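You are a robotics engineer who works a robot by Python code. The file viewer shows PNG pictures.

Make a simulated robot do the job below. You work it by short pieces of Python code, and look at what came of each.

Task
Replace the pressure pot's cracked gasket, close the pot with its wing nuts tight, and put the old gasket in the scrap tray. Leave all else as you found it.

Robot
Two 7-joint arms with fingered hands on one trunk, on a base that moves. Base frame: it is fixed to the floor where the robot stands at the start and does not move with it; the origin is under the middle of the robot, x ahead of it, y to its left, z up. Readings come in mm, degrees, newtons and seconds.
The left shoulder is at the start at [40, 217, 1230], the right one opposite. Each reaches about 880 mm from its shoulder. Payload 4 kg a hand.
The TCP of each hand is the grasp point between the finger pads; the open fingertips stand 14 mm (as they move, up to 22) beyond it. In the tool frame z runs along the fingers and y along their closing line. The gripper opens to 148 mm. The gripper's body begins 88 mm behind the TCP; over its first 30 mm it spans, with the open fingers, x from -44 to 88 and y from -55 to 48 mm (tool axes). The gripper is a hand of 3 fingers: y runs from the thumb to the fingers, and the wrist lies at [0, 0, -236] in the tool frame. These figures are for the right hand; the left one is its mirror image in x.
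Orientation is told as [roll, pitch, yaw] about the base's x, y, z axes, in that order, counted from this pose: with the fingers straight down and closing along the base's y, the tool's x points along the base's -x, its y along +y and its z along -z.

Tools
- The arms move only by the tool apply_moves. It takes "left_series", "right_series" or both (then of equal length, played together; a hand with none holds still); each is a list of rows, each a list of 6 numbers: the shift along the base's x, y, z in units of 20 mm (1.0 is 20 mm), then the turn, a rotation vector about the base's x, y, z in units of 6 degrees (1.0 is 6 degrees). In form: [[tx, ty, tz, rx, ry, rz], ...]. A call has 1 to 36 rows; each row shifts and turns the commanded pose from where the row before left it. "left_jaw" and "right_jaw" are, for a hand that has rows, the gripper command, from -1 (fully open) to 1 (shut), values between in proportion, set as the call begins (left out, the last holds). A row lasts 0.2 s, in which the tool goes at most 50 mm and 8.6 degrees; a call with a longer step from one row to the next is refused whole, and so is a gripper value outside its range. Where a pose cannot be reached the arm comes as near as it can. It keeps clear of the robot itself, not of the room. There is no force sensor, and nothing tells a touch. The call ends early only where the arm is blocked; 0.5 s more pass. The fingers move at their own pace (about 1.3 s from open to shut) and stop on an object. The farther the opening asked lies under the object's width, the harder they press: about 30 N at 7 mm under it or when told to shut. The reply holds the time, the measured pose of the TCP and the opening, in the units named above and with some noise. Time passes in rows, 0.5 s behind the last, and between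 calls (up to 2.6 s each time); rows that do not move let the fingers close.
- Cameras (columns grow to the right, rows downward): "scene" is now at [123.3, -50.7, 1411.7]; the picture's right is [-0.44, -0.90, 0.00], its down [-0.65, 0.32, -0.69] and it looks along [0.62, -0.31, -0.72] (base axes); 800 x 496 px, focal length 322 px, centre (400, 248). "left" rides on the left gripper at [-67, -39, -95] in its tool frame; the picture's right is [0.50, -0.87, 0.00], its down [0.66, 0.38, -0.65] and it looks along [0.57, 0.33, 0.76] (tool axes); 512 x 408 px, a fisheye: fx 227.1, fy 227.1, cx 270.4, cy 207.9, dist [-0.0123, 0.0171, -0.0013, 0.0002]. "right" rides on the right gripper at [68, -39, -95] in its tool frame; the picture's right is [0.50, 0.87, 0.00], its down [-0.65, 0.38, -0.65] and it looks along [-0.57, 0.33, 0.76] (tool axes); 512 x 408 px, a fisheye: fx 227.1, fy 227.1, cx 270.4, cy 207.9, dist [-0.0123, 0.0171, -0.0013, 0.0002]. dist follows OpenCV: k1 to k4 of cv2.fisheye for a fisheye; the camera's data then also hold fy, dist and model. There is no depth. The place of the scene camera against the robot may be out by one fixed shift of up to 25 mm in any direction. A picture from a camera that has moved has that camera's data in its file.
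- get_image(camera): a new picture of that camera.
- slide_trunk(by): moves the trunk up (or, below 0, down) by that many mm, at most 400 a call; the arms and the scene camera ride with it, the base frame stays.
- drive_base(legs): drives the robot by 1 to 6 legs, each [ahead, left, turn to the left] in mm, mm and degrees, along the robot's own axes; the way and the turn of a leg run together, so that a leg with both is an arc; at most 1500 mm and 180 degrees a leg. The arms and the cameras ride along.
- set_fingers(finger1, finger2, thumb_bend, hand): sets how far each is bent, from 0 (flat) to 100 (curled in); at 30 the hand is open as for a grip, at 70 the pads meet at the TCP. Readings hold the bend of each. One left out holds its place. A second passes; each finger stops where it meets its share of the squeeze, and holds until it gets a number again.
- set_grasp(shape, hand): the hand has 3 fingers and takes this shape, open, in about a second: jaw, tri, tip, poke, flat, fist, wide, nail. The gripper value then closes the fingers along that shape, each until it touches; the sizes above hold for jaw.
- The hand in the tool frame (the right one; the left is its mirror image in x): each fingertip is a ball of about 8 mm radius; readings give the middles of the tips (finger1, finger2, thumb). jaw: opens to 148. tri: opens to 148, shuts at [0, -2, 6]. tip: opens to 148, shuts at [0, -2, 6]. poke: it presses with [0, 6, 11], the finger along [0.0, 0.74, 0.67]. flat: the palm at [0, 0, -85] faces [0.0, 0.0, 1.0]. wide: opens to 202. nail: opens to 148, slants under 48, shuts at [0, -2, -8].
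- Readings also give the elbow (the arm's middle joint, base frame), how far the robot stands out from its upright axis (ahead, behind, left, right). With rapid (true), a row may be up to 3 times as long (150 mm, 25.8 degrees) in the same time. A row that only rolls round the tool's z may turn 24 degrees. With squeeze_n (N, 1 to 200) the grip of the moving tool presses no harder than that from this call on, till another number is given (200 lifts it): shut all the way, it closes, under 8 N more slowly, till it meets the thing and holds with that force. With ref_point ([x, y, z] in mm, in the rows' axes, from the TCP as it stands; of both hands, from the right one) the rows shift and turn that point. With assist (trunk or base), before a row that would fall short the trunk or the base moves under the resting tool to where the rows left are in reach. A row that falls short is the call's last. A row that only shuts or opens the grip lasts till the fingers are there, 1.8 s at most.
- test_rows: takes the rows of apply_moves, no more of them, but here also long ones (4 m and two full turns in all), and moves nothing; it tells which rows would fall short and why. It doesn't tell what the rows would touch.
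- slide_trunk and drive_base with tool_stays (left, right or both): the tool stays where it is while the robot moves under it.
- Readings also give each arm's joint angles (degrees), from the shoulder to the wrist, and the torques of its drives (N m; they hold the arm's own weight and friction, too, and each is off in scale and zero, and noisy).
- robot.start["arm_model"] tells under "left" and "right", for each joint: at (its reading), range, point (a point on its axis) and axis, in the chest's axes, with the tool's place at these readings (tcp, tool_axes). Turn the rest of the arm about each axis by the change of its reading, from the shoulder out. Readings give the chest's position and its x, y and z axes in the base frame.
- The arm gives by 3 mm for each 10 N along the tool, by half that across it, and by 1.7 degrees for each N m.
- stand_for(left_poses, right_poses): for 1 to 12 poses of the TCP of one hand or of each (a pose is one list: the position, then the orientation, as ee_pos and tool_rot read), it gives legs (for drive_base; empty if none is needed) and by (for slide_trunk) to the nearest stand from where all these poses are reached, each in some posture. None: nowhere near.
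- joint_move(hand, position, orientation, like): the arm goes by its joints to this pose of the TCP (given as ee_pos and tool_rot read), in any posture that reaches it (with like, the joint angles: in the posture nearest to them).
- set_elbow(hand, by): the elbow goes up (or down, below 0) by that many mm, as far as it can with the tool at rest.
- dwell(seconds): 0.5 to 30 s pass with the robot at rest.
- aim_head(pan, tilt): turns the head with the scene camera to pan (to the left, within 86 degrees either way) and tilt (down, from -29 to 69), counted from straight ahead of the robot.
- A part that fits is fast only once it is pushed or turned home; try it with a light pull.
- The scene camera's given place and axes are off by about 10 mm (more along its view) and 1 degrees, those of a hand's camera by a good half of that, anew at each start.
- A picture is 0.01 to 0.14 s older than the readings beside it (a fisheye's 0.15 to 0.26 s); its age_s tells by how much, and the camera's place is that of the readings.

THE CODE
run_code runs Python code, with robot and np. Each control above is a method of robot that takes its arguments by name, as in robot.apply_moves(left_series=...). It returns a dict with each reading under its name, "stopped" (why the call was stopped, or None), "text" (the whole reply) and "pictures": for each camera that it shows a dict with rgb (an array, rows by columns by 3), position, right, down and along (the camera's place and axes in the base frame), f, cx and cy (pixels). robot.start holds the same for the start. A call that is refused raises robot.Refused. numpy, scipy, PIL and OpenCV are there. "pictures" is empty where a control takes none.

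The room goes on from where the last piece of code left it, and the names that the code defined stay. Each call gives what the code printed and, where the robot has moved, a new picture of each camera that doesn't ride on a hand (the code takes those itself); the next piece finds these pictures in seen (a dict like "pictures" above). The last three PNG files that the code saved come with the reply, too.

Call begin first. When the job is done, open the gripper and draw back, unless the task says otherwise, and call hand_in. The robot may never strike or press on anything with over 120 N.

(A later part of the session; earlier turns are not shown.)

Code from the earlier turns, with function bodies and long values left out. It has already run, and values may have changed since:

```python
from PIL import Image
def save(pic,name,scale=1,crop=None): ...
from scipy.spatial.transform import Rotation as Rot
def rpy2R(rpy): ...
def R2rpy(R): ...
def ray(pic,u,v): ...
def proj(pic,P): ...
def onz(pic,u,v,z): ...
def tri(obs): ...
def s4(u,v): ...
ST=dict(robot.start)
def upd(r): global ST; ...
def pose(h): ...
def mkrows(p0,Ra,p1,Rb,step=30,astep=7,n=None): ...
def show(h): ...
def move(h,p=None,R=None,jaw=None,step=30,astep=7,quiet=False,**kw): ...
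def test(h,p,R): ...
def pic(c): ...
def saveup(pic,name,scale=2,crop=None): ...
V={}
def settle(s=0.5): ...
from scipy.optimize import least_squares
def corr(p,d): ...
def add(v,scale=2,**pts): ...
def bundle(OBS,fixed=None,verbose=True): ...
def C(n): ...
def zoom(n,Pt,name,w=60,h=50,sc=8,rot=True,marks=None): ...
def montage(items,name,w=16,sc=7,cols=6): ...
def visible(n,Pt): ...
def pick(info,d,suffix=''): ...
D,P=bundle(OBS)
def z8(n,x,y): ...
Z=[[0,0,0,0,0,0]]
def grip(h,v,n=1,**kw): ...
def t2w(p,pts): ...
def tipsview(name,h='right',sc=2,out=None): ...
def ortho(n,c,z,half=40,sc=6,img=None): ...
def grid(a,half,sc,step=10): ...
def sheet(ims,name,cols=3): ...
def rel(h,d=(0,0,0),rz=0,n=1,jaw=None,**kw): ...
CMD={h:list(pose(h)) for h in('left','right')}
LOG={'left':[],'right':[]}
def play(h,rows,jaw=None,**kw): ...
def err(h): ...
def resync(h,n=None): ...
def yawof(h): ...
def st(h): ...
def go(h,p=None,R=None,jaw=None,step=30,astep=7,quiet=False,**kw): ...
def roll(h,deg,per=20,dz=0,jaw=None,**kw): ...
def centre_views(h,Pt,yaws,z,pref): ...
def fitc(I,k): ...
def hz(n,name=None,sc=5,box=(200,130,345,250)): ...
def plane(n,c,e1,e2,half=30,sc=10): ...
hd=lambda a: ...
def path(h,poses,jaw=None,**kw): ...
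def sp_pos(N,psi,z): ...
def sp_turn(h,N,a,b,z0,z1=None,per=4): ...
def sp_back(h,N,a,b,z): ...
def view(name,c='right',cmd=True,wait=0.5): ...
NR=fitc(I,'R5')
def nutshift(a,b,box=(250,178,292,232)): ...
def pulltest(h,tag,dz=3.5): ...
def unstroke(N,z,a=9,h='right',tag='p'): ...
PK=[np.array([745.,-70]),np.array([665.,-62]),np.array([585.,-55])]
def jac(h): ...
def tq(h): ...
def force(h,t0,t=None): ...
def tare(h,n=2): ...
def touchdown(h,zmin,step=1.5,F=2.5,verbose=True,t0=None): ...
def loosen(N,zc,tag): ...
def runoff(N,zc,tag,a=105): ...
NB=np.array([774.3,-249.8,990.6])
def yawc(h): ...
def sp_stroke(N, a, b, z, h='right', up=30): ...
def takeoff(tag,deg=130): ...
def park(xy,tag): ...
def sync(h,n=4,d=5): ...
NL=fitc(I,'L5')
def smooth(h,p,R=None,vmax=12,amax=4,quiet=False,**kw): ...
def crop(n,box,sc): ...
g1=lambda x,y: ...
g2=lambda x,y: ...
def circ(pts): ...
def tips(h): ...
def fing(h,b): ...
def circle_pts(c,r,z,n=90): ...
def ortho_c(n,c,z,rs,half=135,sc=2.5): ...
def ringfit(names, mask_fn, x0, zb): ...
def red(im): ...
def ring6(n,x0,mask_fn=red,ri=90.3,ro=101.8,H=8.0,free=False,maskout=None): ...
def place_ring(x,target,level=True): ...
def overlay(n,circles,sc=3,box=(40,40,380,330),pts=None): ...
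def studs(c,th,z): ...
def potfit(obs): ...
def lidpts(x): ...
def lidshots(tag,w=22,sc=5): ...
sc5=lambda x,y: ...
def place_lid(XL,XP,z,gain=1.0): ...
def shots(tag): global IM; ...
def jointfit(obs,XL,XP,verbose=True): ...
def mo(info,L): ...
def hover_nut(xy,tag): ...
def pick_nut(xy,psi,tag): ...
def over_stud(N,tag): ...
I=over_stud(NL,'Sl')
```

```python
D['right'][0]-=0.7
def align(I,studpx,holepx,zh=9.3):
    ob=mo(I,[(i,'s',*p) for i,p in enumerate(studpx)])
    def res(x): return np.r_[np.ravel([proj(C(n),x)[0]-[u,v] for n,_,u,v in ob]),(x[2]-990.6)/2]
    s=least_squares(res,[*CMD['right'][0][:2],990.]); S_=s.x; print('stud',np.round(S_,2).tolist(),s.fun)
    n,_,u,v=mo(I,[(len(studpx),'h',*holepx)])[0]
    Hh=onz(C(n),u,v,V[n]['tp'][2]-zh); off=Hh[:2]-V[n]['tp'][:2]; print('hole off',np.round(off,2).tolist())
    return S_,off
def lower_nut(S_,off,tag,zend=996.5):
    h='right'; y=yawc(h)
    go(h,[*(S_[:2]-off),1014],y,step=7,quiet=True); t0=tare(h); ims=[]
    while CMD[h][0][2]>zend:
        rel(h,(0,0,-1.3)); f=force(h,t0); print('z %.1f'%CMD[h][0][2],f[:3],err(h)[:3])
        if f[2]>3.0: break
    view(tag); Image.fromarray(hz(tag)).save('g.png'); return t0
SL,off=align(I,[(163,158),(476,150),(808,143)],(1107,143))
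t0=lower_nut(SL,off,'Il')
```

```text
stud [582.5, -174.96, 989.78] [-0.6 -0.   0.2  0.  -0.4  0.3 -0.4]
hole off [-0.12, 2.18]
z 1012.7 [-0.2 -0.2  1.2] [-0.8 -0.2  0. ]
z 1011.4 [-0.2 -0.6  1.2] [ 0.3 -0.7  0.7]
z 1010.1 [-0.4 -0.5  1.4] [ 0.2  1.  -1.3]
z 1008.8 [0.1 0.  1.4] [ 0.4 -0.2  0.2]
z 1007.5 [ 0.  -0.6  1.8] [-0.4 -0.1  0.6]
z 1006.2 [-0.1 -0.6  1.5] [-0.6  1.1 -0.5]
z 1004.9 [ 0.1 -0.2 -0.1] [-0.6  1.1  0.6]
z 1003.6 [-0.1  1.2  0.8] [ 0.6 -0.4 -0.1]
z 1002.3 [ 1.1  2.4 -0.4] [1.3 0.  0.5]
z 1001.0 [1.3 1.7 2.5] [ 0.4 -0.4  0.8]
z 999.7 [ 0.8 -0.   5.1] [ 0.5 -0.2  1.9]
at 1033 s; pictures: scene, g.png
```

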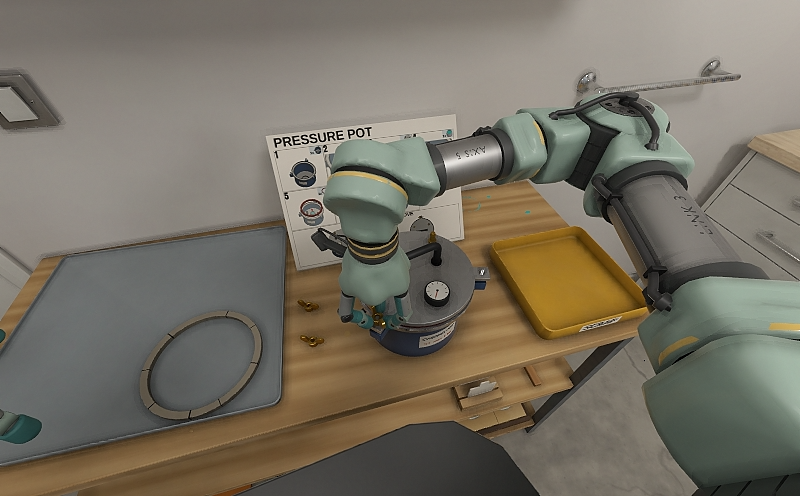

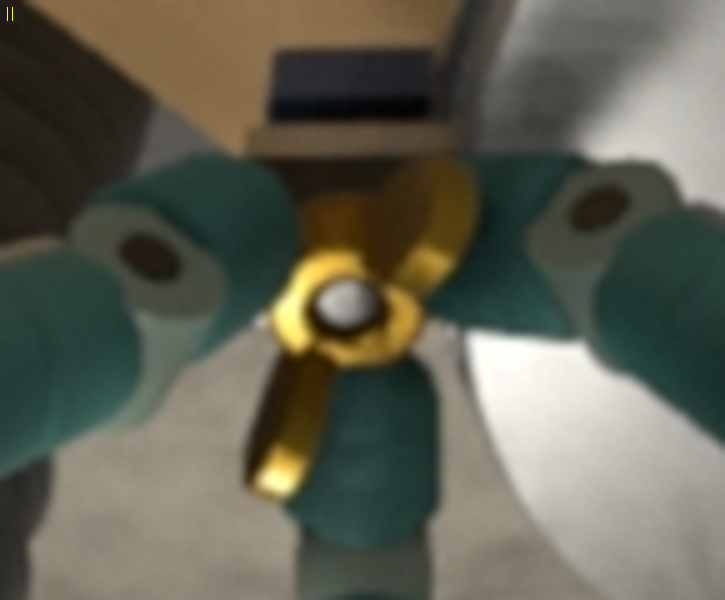

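```python
def start_thread(S_,off,tag,t0,deg=170):
    h='right'; y=yawc(h); z=CMD[h][0][2]+0.4; n=int(np.ceil(deg/6)); poses=[]
    for i in range(1,n+1):
        a=-deg*i/n; o=Rot.from_euler('z',a,degrees=True).apply([*off,0])
        poses.append(([S_[0]-o[0],S_[1]-o[1],z+1.25*a/360],y+a))
    for k in range(0,n,10):
        path(h,poses[k:k+10]); print(round(yawc(h)),tq(h),err(h)[:3])
    rel(h,(0,0,1.2)); s=pulltest(h,tag,dz=3.5); rel(h,(0,0,-3.5),n=2)
    sheet([hz(tag+'a'),hz(tag+'b')],'g.png',2)
start_thread(SL,off,'Tl',t0)
```

```text
130 [12.9 -0.8  4.9  1.7  0.5  0.2  0.1] [ 0.1 -2.1  1.3]
72 [14.4  0.3  5.3  1.6  0.3 -0.1  0. ] [-0.1  0.9  2.2]
19 [14.4 -0.1  5.3  1.1 -0.  -0.1  0. ] [-0.  -1.5  1.9]
Tl shift (0.5, -1.0, 0.99) err [-0.3 -1.2 -0.9] dq [ 3.3 -0.3  2.   0.  -0.3] tips [ 11.5   7.2   6.1 -12.7   7.8   6.4   0.4 -17.2   5.7]
at 1044 s; pictures: scene, g.png
```

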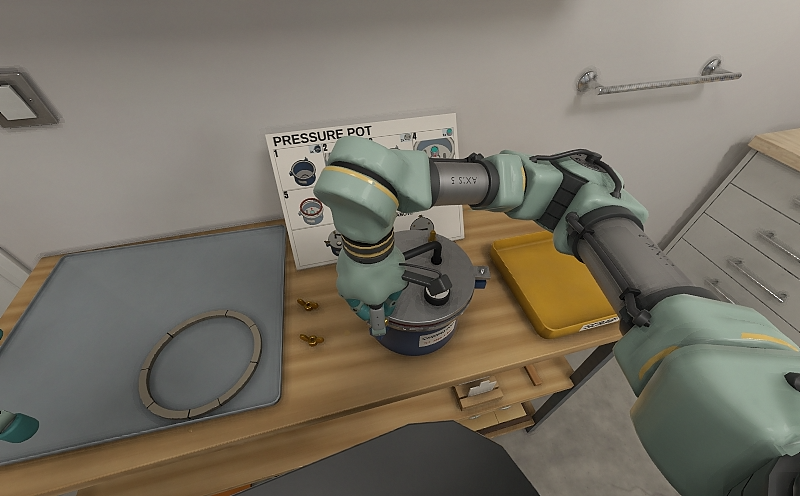

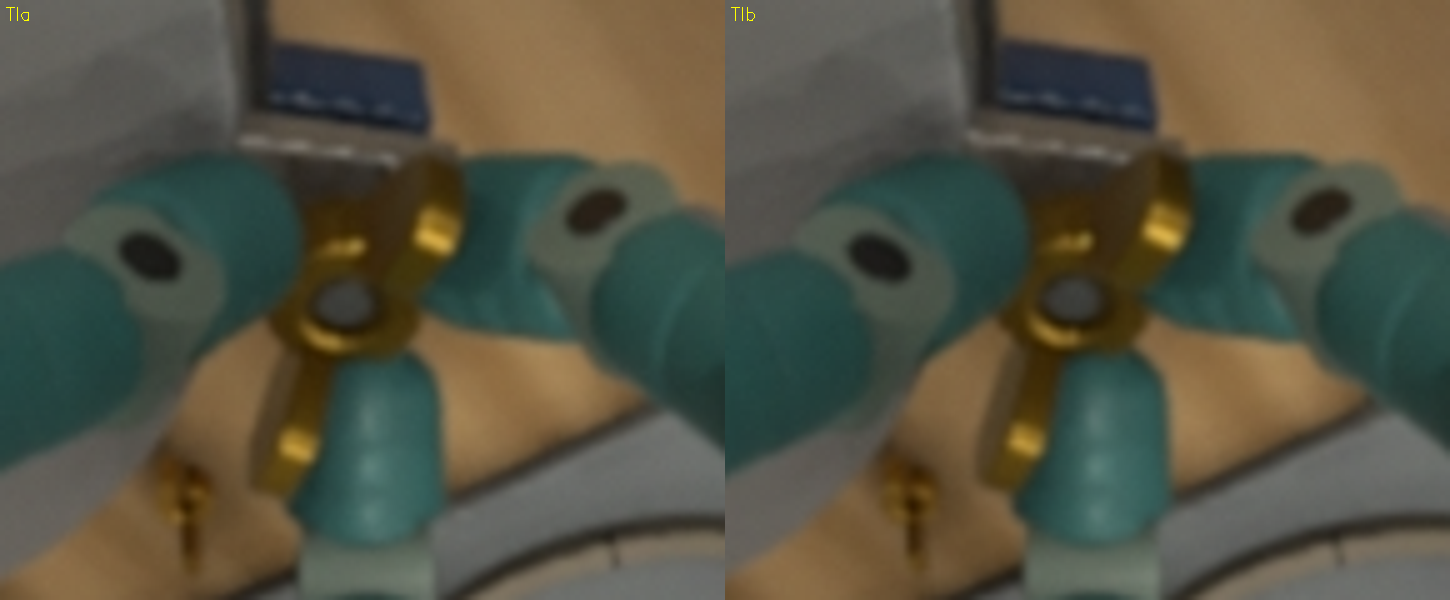

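```python
def to_spanner(N):
    h='right'; play(h,Z,0.15); rel(h,(0,0,32),n=3)
    grip(h,0.576,squeeze_n=200); settle(); sync(h,4,2)
def cw_stroke(N,a,b,z,chunk=None,lim=0.13):
    h='right'
    if abs(a-yawc(h))>0.5: roll(h,a-yawc(h),per=23)
    go(h,sp_pos(N,a,z+30),a,quiet=True); go(h,sp_pos(N,a,z),a,step=12,quiet=True)
    cur=a; hit=False; out=[]
    while cur>b+1e-6:
        nx=max(b,cur-(chunk or 110)); sp_turn(h,N,cur,nx,z,per=7); cur=nx; t=tq(h)[6]; out.append((round(cur),t))
        if t>0.03+lim: hit=True; break
    view('last',wait=0); print(out,err(h)[:3])
    sp_turn(h,N,cur,cur+16,z,per=7); go(h,sp_pos(N,cur+16,z+30),cur+16,step=15,quiet=True)
    e=np.mean(LOG[h][-3:],0); CMD[h][0]=CMD[h][0]+0.5*e[:3]
    return cur,hit
NL=np.array([582.3,-175.2,990.5])
to_spanner(NL); ims=[]
for z in(1002.3,1001.7,1001.1,1000.5):
    c,hit=cw_stroke(NL,262,46,z); ims.append(hz('last',sc=3,box=(200,130,345,260)))
    if hit: break
sheet(ims,'g.png',2)
```

```text
right jaw 0.576 w 32.0 bend [62.0, 62.0, 61.0] tips [[20.5, 10.8, 5.1], [-19.2, 11.4, 5.7], [0.2, -22.9, 5.2]]
resync right [-0.15, -1.42, 1.79, -0.38, 0.19, 0.1]
[(152, np.float64(0.06)), (46, np.float64(0.03))] [ 1.1  0.6 -0.1]
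[(152, np.float64(0.03)), (46, np.float64(0.06))] [ 0.1  0.8 -0.1]
[(152, np.float64(0.12)), (46, np.float64(0.12))] [ 0.3 -0.  -0.5]
[(152, np.float64(0.09)), (46, np.float64(0.03))] [-0.3 -0.2 -0.7]
at 1106 s; pictures: scene, g.png
```

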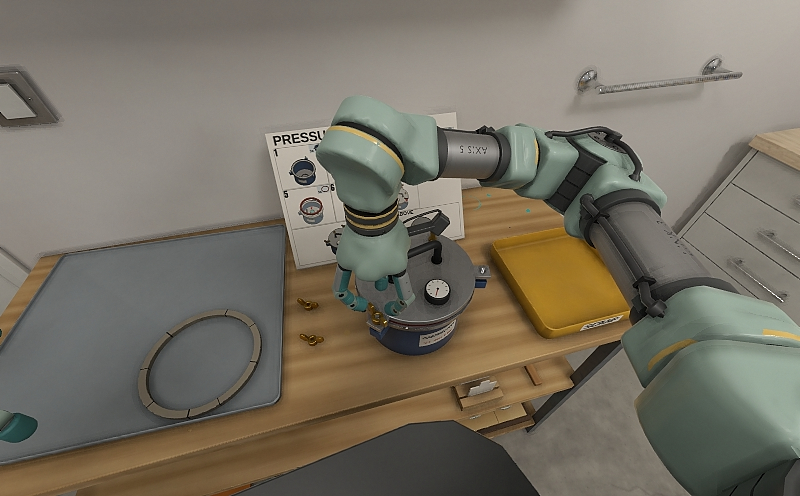

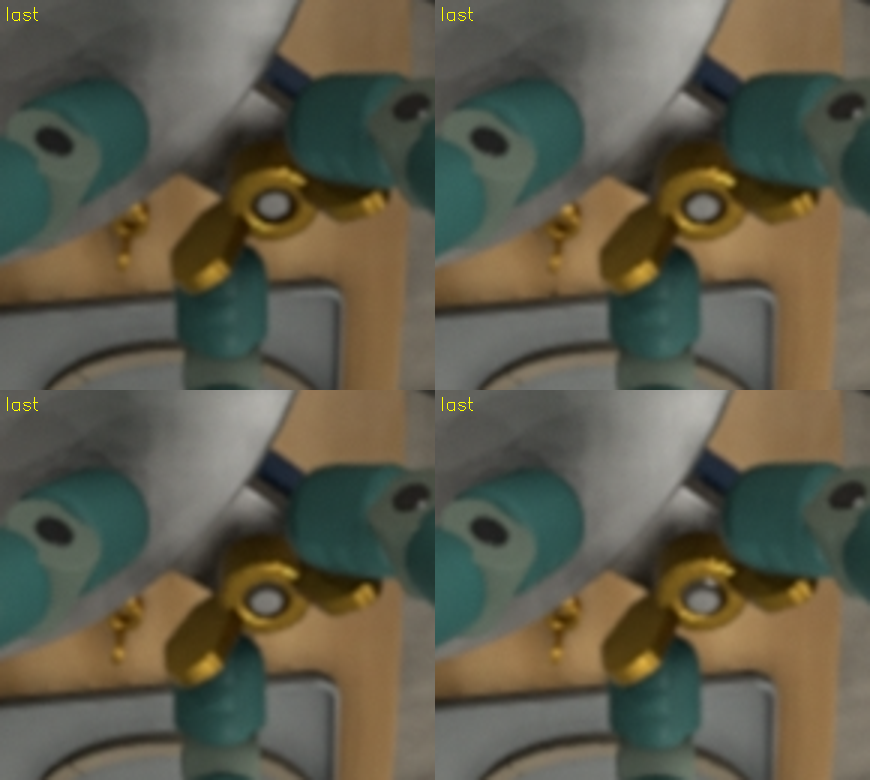

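```python
hover_nut(PK[1],'Pb')
```

```text
resync right [0.52, -0.38, -0.95, -0.32, 0.1, -0.3]
[596.5, -323.4, 1194.9]
at 1120 s; pictures: scene, o.png
```

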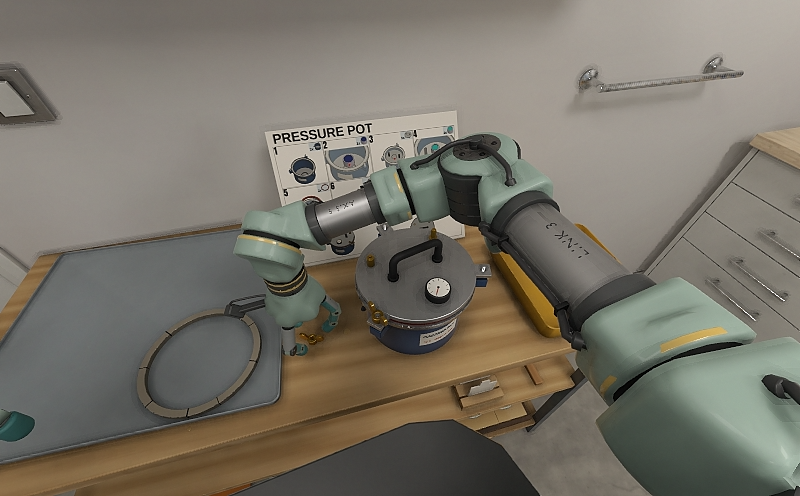

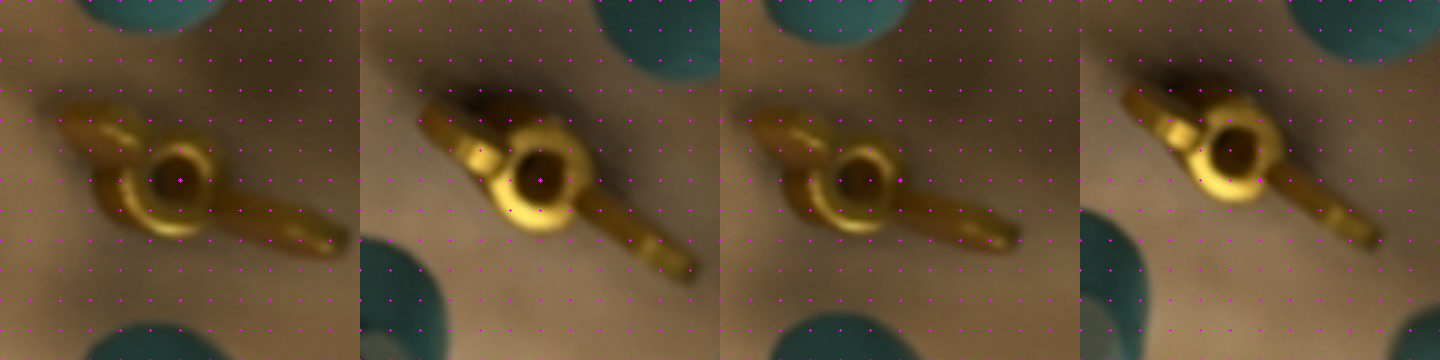

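```python
pick_nut(PK[1]+[0,0],242,'Pb')
if 10<ST['right_grip_width']<22: I=over_stud(NB,'Sb')
```

```text
touch 854.0000000000001 [ 0.  -0.2 -0.6 -0.3 -0.1 -0.2]
right jaw 1 w 15.0 bend [67.0, 67.0, 65.0] tips [[11.3, 8.2, 6.1], [-12.2, 6.7, 6.3], [-0.2, -18.1, 7.0]]
r cmd [665.  -62.  879.7] yaw -118.0 err [-1.1  1.7  0.9 -0.3 -0.1 -0.2] w 15.5 tips [ 11.8   6.9   6.4 -12.2   6.7   6.3  -0.1 -17.    5.6] tq [17.52, -0.65, 5.99, 0.81, 0.1, -0.01, 0.03] q7 -95
resync right [-0.17, 0.9, 0.05, -0.18, 0.02, -0.17]
at 1146 s; pictures: scene, g.png, m1.png
```

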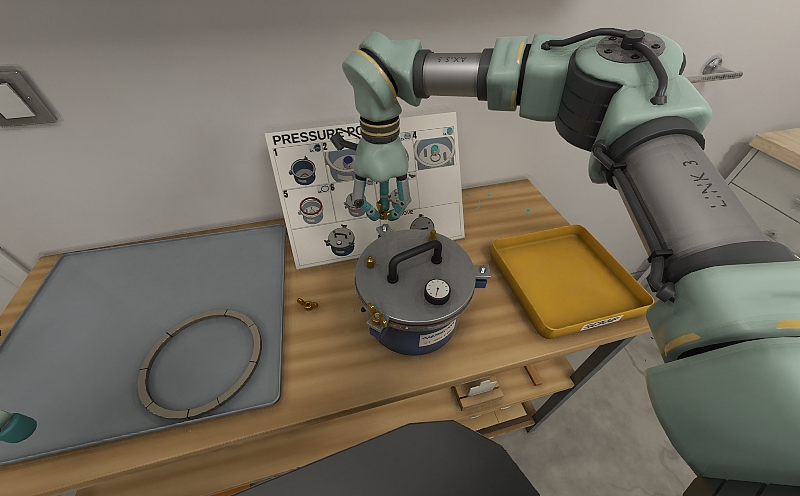

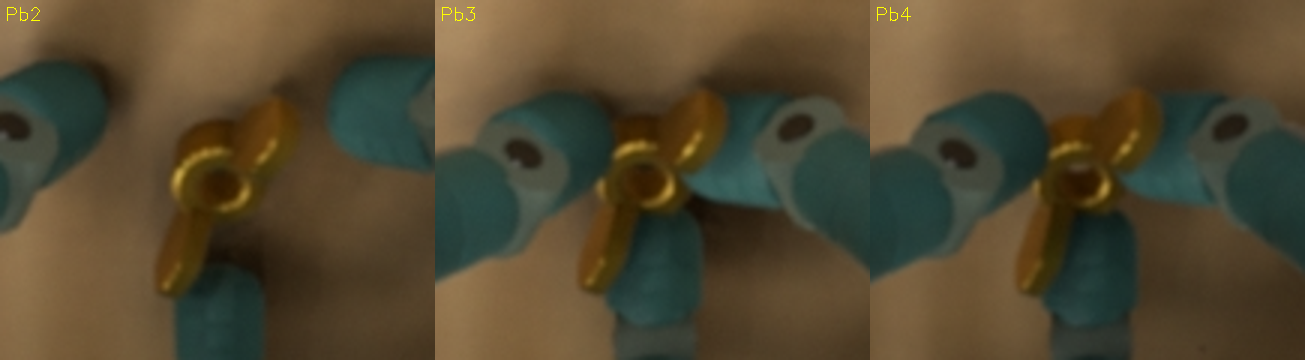

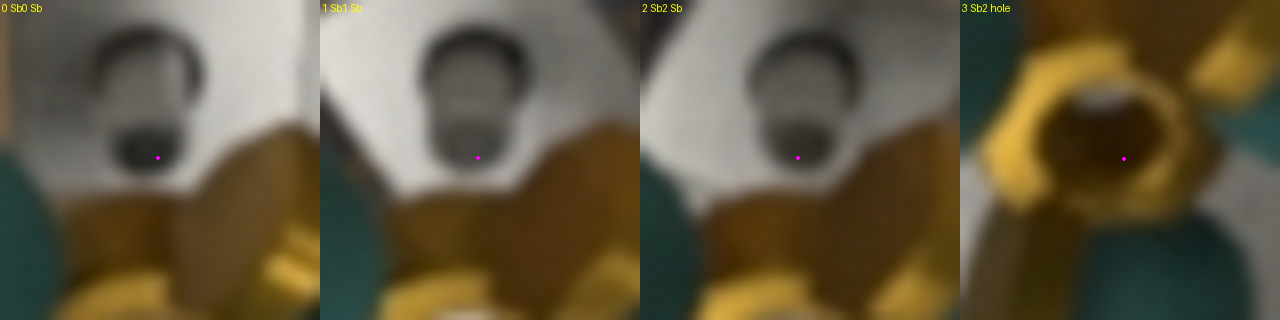

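```python
SB,off=align(I,[(146,148),(469,144),(801,145)],(1101,140),zh=9.8)
t0=lower_nut(SB,off,'Ib')
```

```text
stud [775.25, -249.62, 989.56] [ 0.1  0.5  0.4 -0.   0.3 -0.2 -0.5]
hole off [-0.11, 2.0]
z 1012.7 [-0.7 -0.4  0.6] [0.  0.4 0.6]
z 1011.4 [-0.4 -0.2  0.9] [ 1.  -0.4 -0. ]
z 1010.1 [-0.  -0.4  0.3] [-0.3 -1.3  2.6]
z 1008.8 [0.2 0.1 0.9] [-1.8 -0.3 -0. ]
z 1007.5 [-0.5 -0.4  0.7] [-0.4  0.2  0.4]
z 1006.2 [-0.4 -0.1  0.4] [ 0.9 -0.3  0.8]
z 1004.9 [-0.5 -0.4  0.5] [ 0.8 -0.6  2.2]
z 1003.6 [-0.6 -0.4  0.7] [ 0.3 -0.7  0.8]
z 1002.3 [-0.3  0.4 -0.9] [1.1 0.  1.2]
z 1001.0 [-1.6 -0.8  0.8] [0.5 0.  1.9]
z 999.7 [-0.7 -1.3  2.4] [ 1.2 -0.1  2. ]
z 998.4 [-0.9 -1.5  4.5] [1.2 0.  3. ]
at 1155 s; pictures: scene, g.png
```

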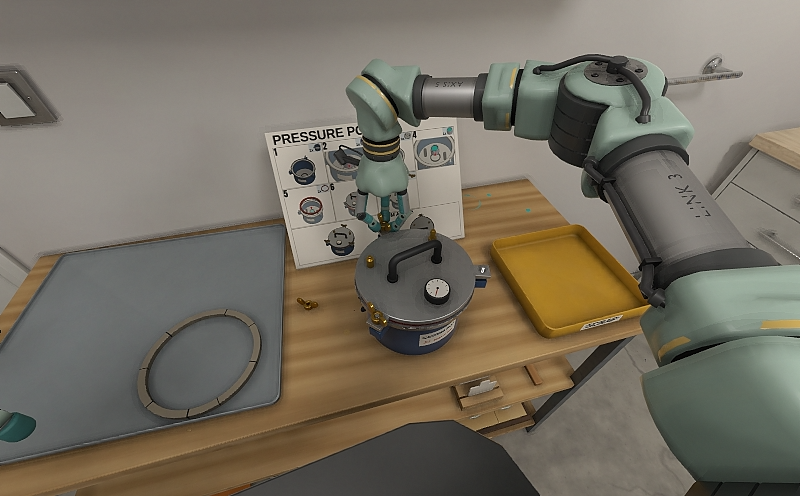

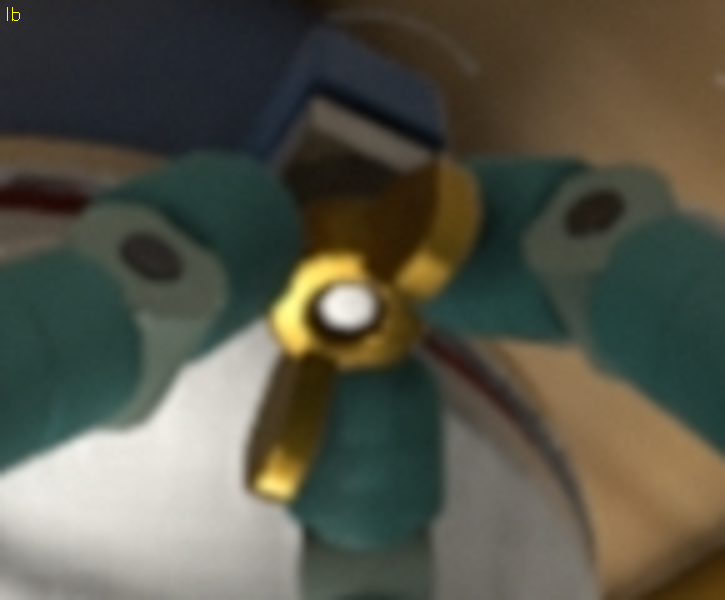

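```python
start_thread(SB,off,'Tb',t0)
```

```text
130 [15.4 -0.6  5.   1.   0.4  0.2  0.1] [-0.1 -2.2  2.4]
72 [16.9 -1.5  5.8  0.4  0.1 -0.3  0.1] [-1.2 -2.2  3. ]
19 [18.3 -0.8  5.4  0.1 -0.5 -0.9  0. ] [-1.3 -0.4  1.8]
Tb shift (0.0, -0.5, 1.0) err [-1.   0.2 -1.9] dq [1.9 1.4 1.5 0.5 0.1] tips [ 11.2   7.1   6.3 -12.6   7.    6.1   0.3 -17.    7.1]
at 1165 s; pictures: scene, g.png
```

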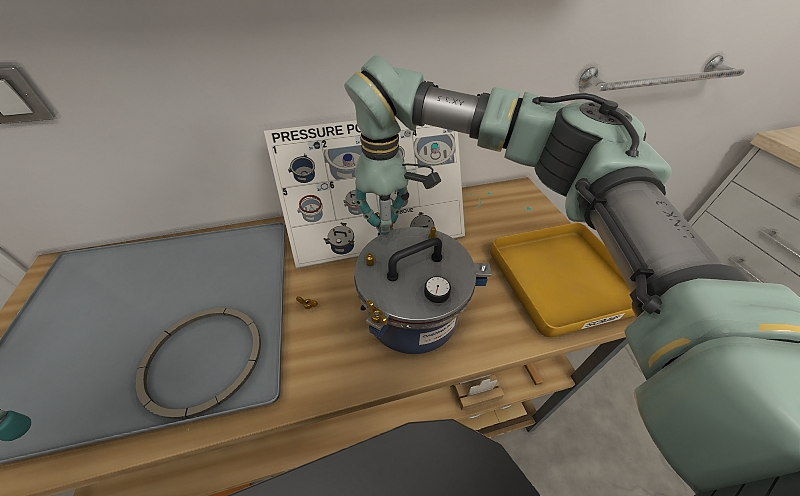

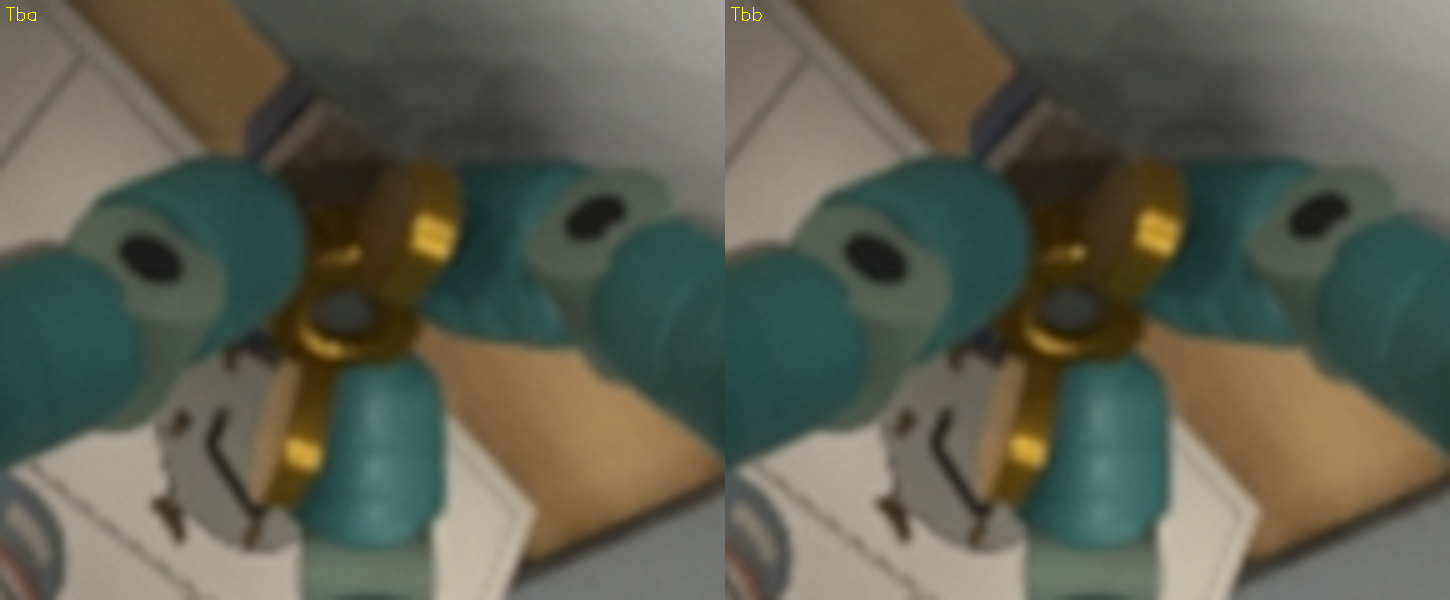

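```python
NB=np.array([774.8,-249.8,990.4])
to_spanner(NB); ims=[]
for z in(1002.3,1001.7,1001.1,1000.5):
    c,hit=cw_stroke(NB,260,46,z); ims.append(hz('last',sc=3,box=(200,130,345,260)))
    if hit: break
sheet(ims,'g.png',2)
if not hit: hover_nut(PK[0],'Pr')
```

```text
right jaw 0.576 w 31.2 bend [62.0, 62.0, 61.0] tips [[19.7, 12.1, 6.0], [-19.7, 11.8, 4.6], [-0.2, -23.6, 5.4]]
resync right [-0.05, 0.28, 1.49, 0.13, -0.06, 0.1]
[(150, np.float64(0.01)), (46, np.float64(0.1))] [ 0.4 -0.2 -1.7]
[(150, np.float64(0.1)), (46, np.float64(0.01))] [-2.7 -0.1 -0.3]
[(150, np.float64(0.09)), (46, np.float64(0.1))] [0.9 0.4 0.2]
[(150, np.float64(0.11)), (46, np.float64(0.1))] [-1.8  0.4 -0.7]
resync right [0.63, -0.4, -1.18, 0.01, 0.22, -0.0]
[597.3, -299.0, 1198.3]
at 1243 s; pictures: scene, g.png, o.png
```

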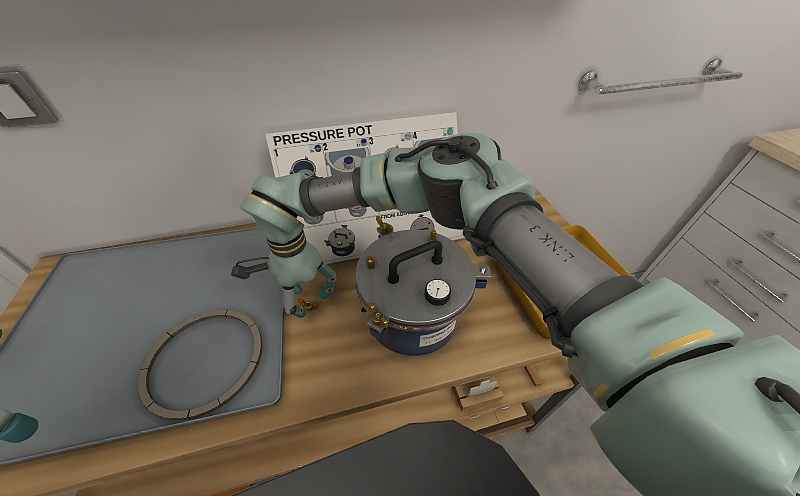

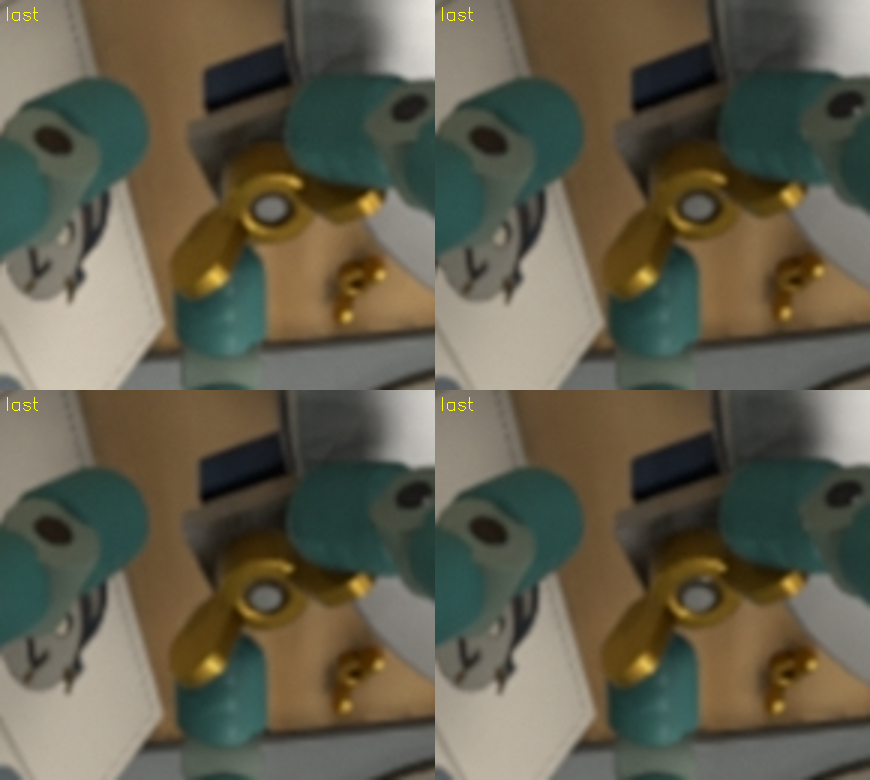

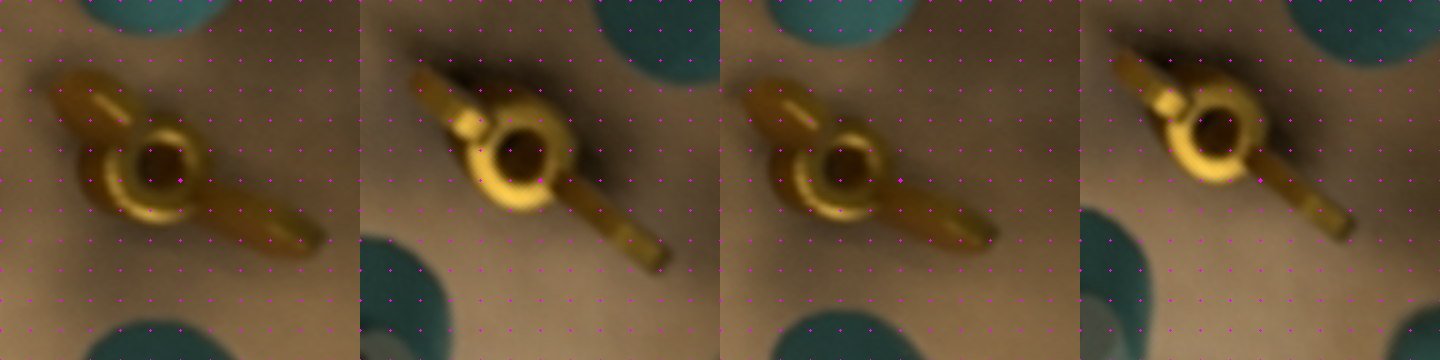

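```python
pick_nut(PK[0]+[3,3],234,'Pr')
if 10<ST['right_grip_width']<22:
    go('right',[*CMD['right'][0][:2],1085],yawc('right'),step=25,quiet=True)
    smooth('right',[NR[0],NR[1],1085],vmax=30,quiet=True)
    I=over_stud(NR,'Sr')
```

```text
touch 853.0000000000001 [-1.3 -0.5 -0.7 -0.4  0.   0. ]
right jaw 1 w 16.5 bend [67.0, 66.0, 65.0] tips [[11.8, 7.5, 6.2], [-13.9, 9.3, 4.9], [-0.3, -16.9, 6.0]]
r cmd [748.  -67.  878.7] yaw -126.0 err [-0.5 -0.4 -0.5 -0.1 -0.   0. ] w 17.0 tips [ 11.8   7.6   5.4 -13.3   8.1   5.2  -0.2 -16.2   5.4] tq [19.06, -0.17, 5.41, 0.21, 0.11, -0.01, 0.02] q7 -106
resync right [-0.03, -0.31, 0.18, 0.24, 0.34, 0.0]
at 1273 s; pictures: scene, g.png, m1.png
```

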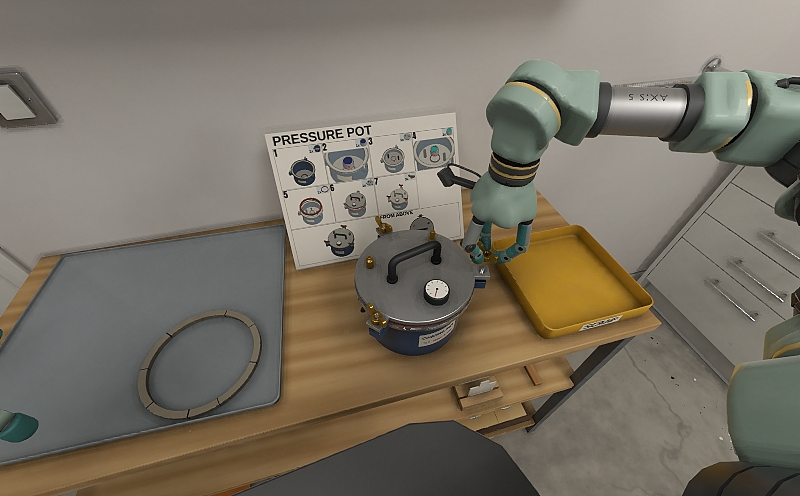

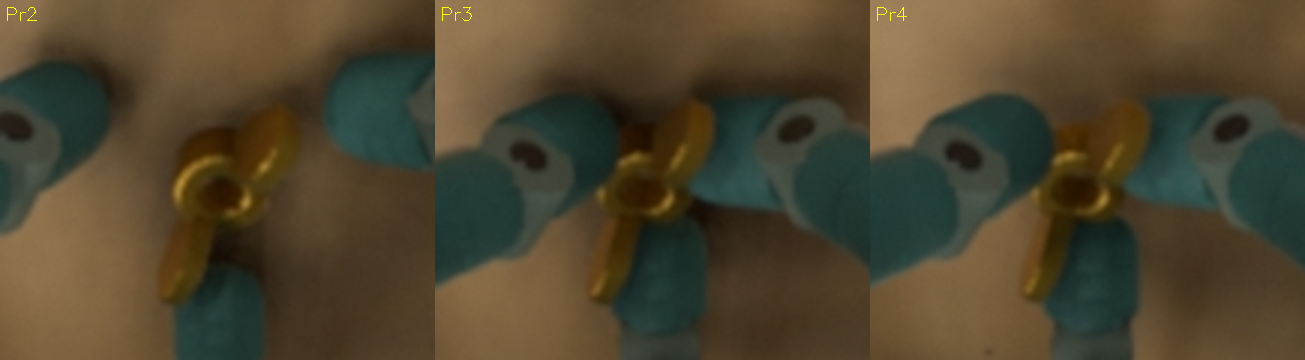

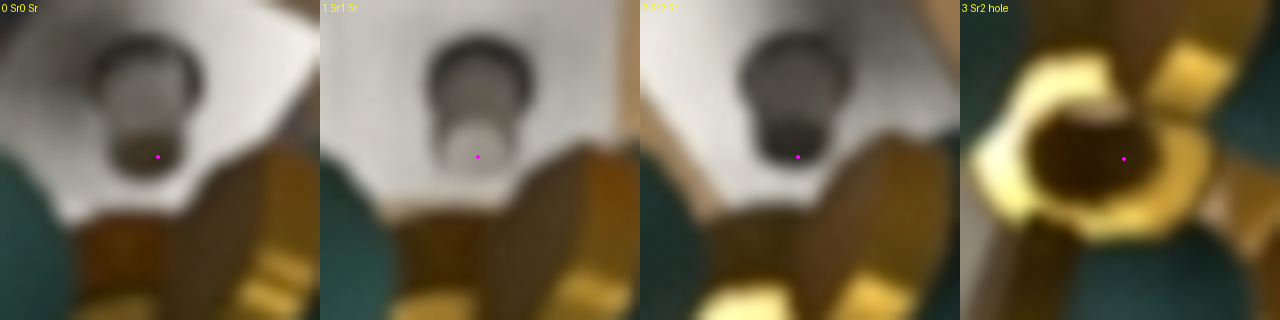

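```python
SR,off=align(I,[(145,154),(476,149),(791,142)],(1093,156),zh=8.3)
t0=lower_nut(SR,off,'Ir')
```

```text
stud [614.04, -379.08, 989.5] [ 0.7  0.2 -0.8 -0.1  0.8  0.3 -0.5]
hole off [-0.71, 2.26]
z 1012.7 [-0.2 -0.1  0.5] [-0.1  0.5  1.5]
z 1011.4 [-0.7 -0.4  1.1] [0.4 2.  0.6]
z 1010.1 [-0.5 -0.   1.1] [-0.2  0.3  1.1]
z 1008.8 [-0.7 -0.4  0.9] [0.7 0.  0.9]
z 1007.5 [-0.4  0.4  1.2] [0.6 0.7 1.4]
z 1006.2 [-0.6 -0.4  1.1] [-0.7  0.4  1.4]
z 1004.9 [-0.4  0.4  1.3] [ 0.2  1.5 -0.2]
z 1003.6 [0.7 0.6 1.2] [-0.1  0.1  0.9]
z 1002.3 [1.3 2.  0.9] [0.  0.6 2.5]
z 1001.0 [1.5 1.9 0.2] [ 0.3 -0.2  1.3]
z 999.7 [2.2 1.  2.1] [0.1 0.1 2.3]
z 998.4 [2.1 0.3 4.6] [0.2 1.2 2.3]
at 1281 s; pictures: scene, g.png
```

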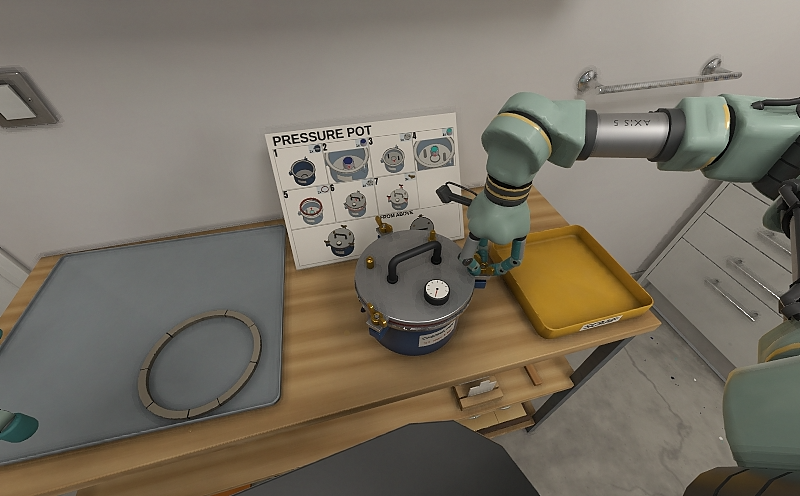

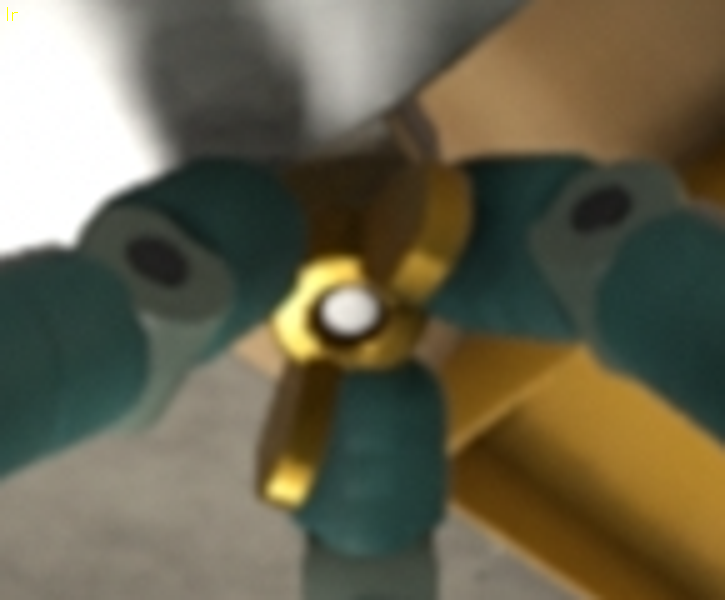

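```python
start_thread(SR+[0.4,0.3,0],off*0.8,'Tr',t0)
```

```text
130 [10.3 -1.8  5.   1.3  0.4  0.3  0.1] [ 0.3 -0.2  1.2]
72 [10.5 -1.6  5.5  0.7  0.3 -0.1  0.1] [ 0.3 -0.5  1. ]
19 [11.1 -0.7  5.8  1.2  0.3 -0.2  0.1] [-0.9 -0.   2.8]
Tr shift (0.0, -1.25, 0.99) err [-1.6 -1.4 -1.4] dq [ 3.2  0.3  2.6 -0.4 -0.3] tips [ 12.4   7.3   5.2 -13.2   7.8   6.3   0.  -15.3   4.7]
at 1291 s; pictures: scene, g.png
```

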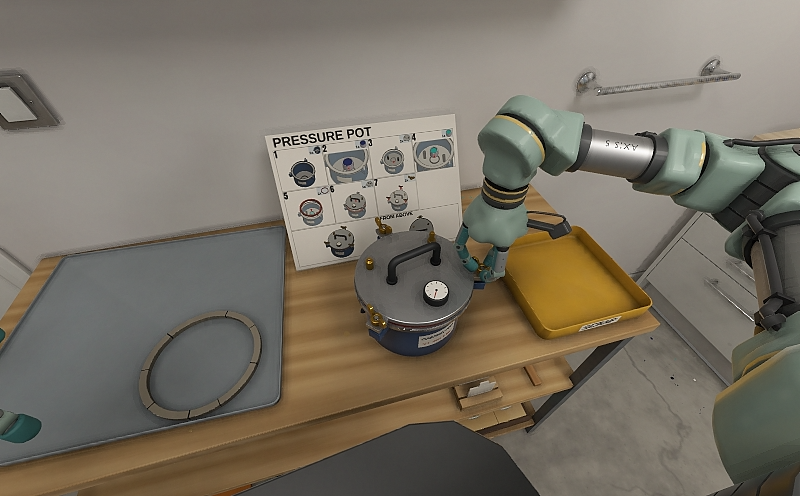

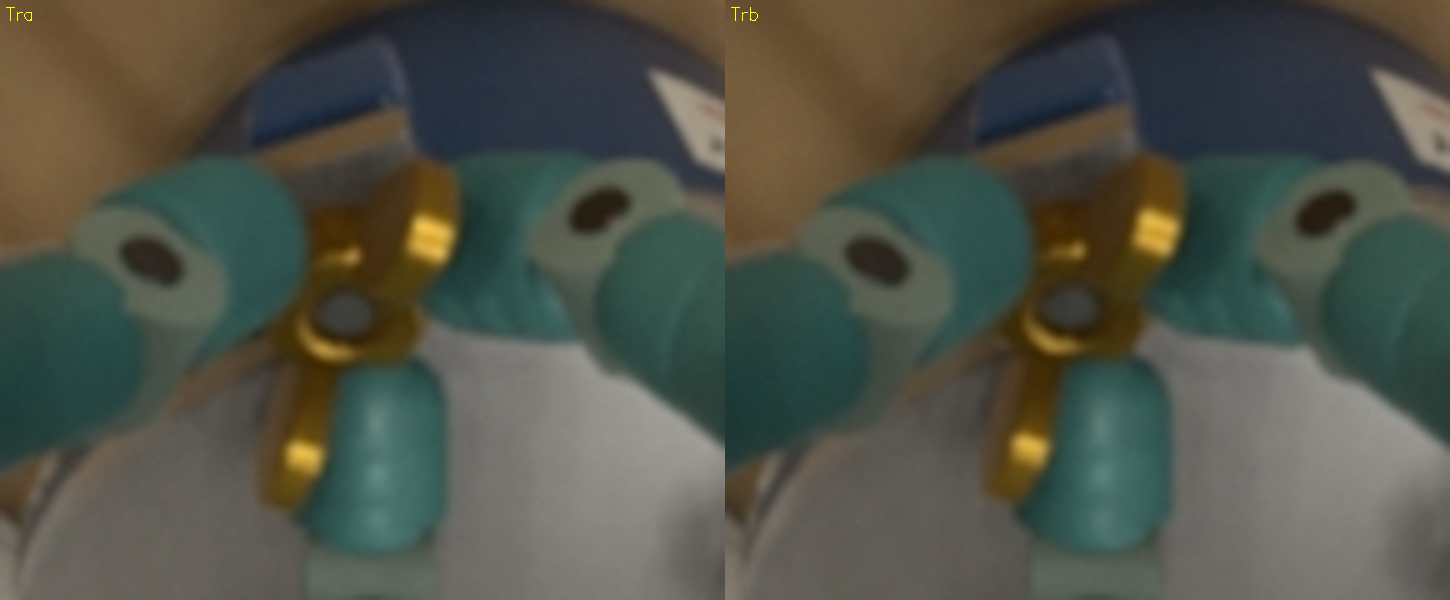

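```python
NR=np.array([613.9,-379.3,990.3])
to_spanner(NR); ims=[]
for z in(1002.3,1001.7,1001.1,1000.5):
    c,hit=cw_stroke(NR,260,46,z); ims.append(hz('last',sc=3,box=(200,130,345,260)))
    if hit: break
if not hit:
    c,hit=cw_stroke(NR,260,20,1000,chunk=12,lim=0.15); ims.append(hz('last',sc=3,box=(200,130,345,260))); print(c,hit)
sheet(ims,'g.png',3)
```

```text
right jaw 0.576 w 32.4 bend [62.0, 62.0, 61.0] tips [[19.3, 11.1, 4.6], [-19.5, 10.7, 5.0], [-0.2, -23.0, 5.0]]
resync right [-0.74, 1.15, 0.89, -0.27, 0.17, 0.3]
[(150, np.float64(0.07)), (46, np.float64(0.11))] [0.2 0.2 1.6]
[(150, np.float64(0.11)), (46, np.float64(0.1))] [-0.2  0.5  1.2]
[(150, np.float64(0.11)), (46, np.float64(0.1))] [-1.1 -0.8 -1.4]
[(150, np.float64(0.09)), (46, np.float64(0.02))] [0.9 0.7 1. ]
[(248, np.float64(0.07)), (236, np.float64(0.07)), (224, np.float64(0.09)), (212, np.float64(0.05)), (200, np.float64(0.11)), (188, np.float64(0.11)), (176, np.float64(0.03)), (164, np.float64(0.09)), (152, np.float64(0.1)), (140, np.float64(0.1)), (128, np.float64(0.11)), (116, np.float64(0.06)), (104, np.float64(0.09)), (92, np.float64(0.11)), (80, np.float64(0.09)), (68, np.float64(0.11)), (56, np.float64(0.03)), (44, np.float64(0.09)), (32, np.float64(0.1)), (20, np.float64(0.09))] [0.3 1.8 0.4]
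20 False
at 1377 s; pictures: scene, g.png
```

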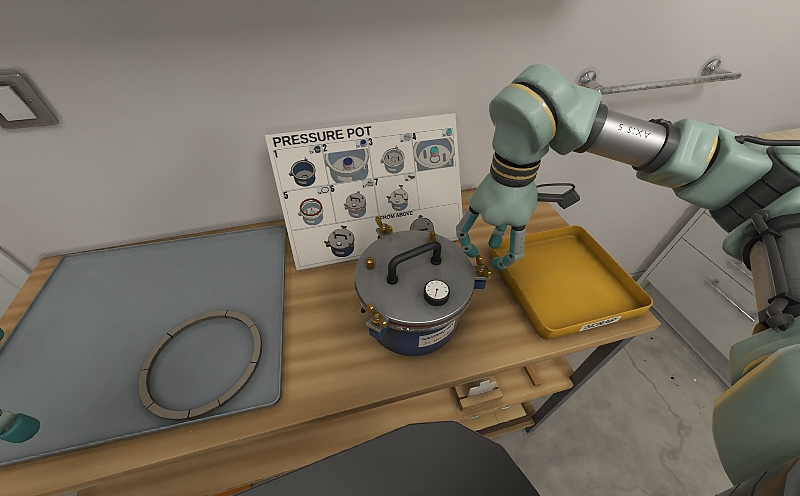

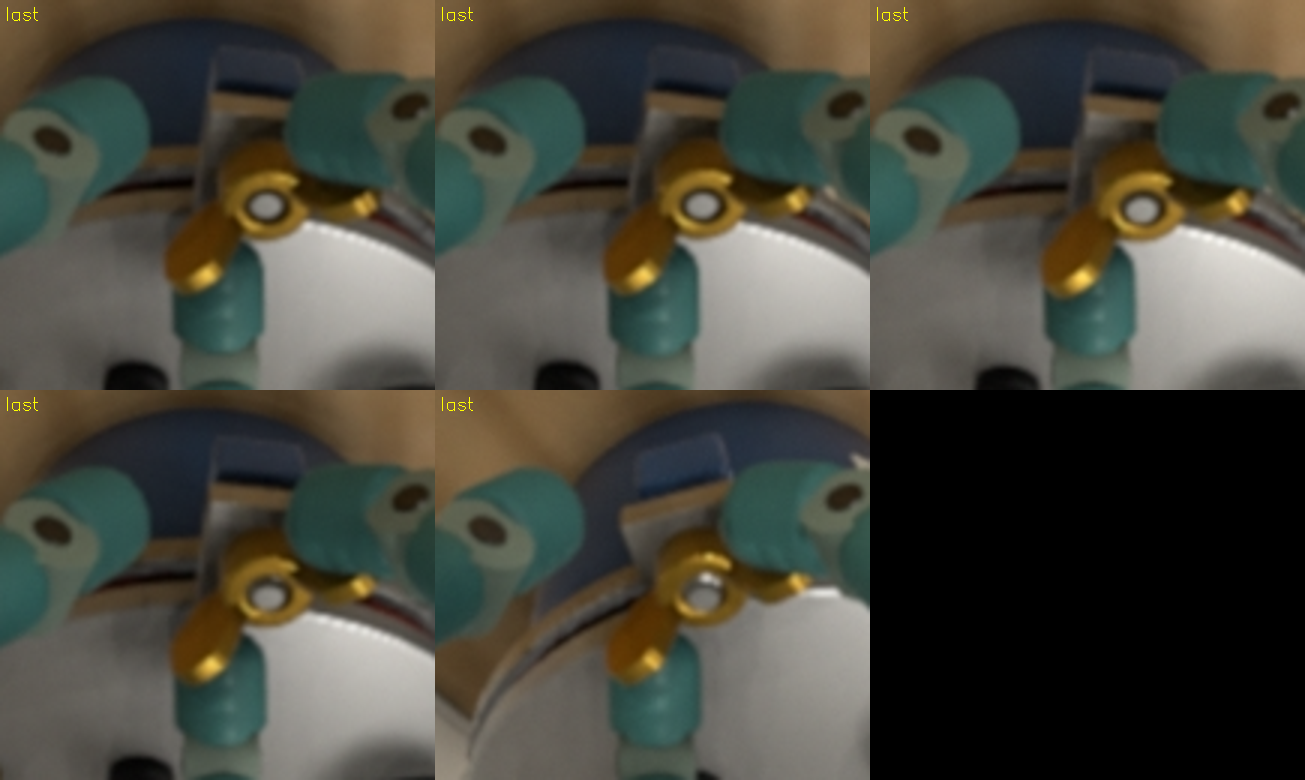

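```python
def cw_seek(N,a,b,z,chunk=7,lim=0.2):
    h='right'
    if abs(a-yawc(h))>0.5: roll(h,a-yawc(h),per=23)
    go(h,sp_pos(N,a,z+30),a,quiet=True); go(h,sp_pos(N,a,z),a,step=12,quiet=True)
    sp_turn(h,N,a,a-21,z,per=7); cur=a-21; out=[]
    while cur>b:
        sp_turn(h,N,cur,cur-chunk,z,per=4); cur-=chunk; t=tq(h)[6]; out.append('%d:%.2f'%(cur,t))
        if t>lim: break
    print(' '.join(out)); st(h); view('last',wait=0); Image.fromarray(hz('last',box=(200,130,345,260))).save('g.png'); return cur
c=cw_seek(NR,235,20,999.7)
```

```text
207:0.07 200:0.11 193:0.07 186:0.07 179:0.10 172:0.11 165:0.13 158:0.07 151:0.17 144:0.14 137:0.16 130:0.20 123:0.18 116:0.23
r cmd [ 624.5 -374.1  999.7] yaw 116.0 err [ 0.6  0.7 -0.3  0.1  0.  -0.2] w 32.3 tips [ 21.6  12.    5.8 -20.4  12.9   6.4   0.3 -23.3   5.7] tq [12.43, -0.44, 6.49, -0.14, -0.4, -0.25, 0.23] q7 -6
at 1396 s; pictures: scene, g.png
```

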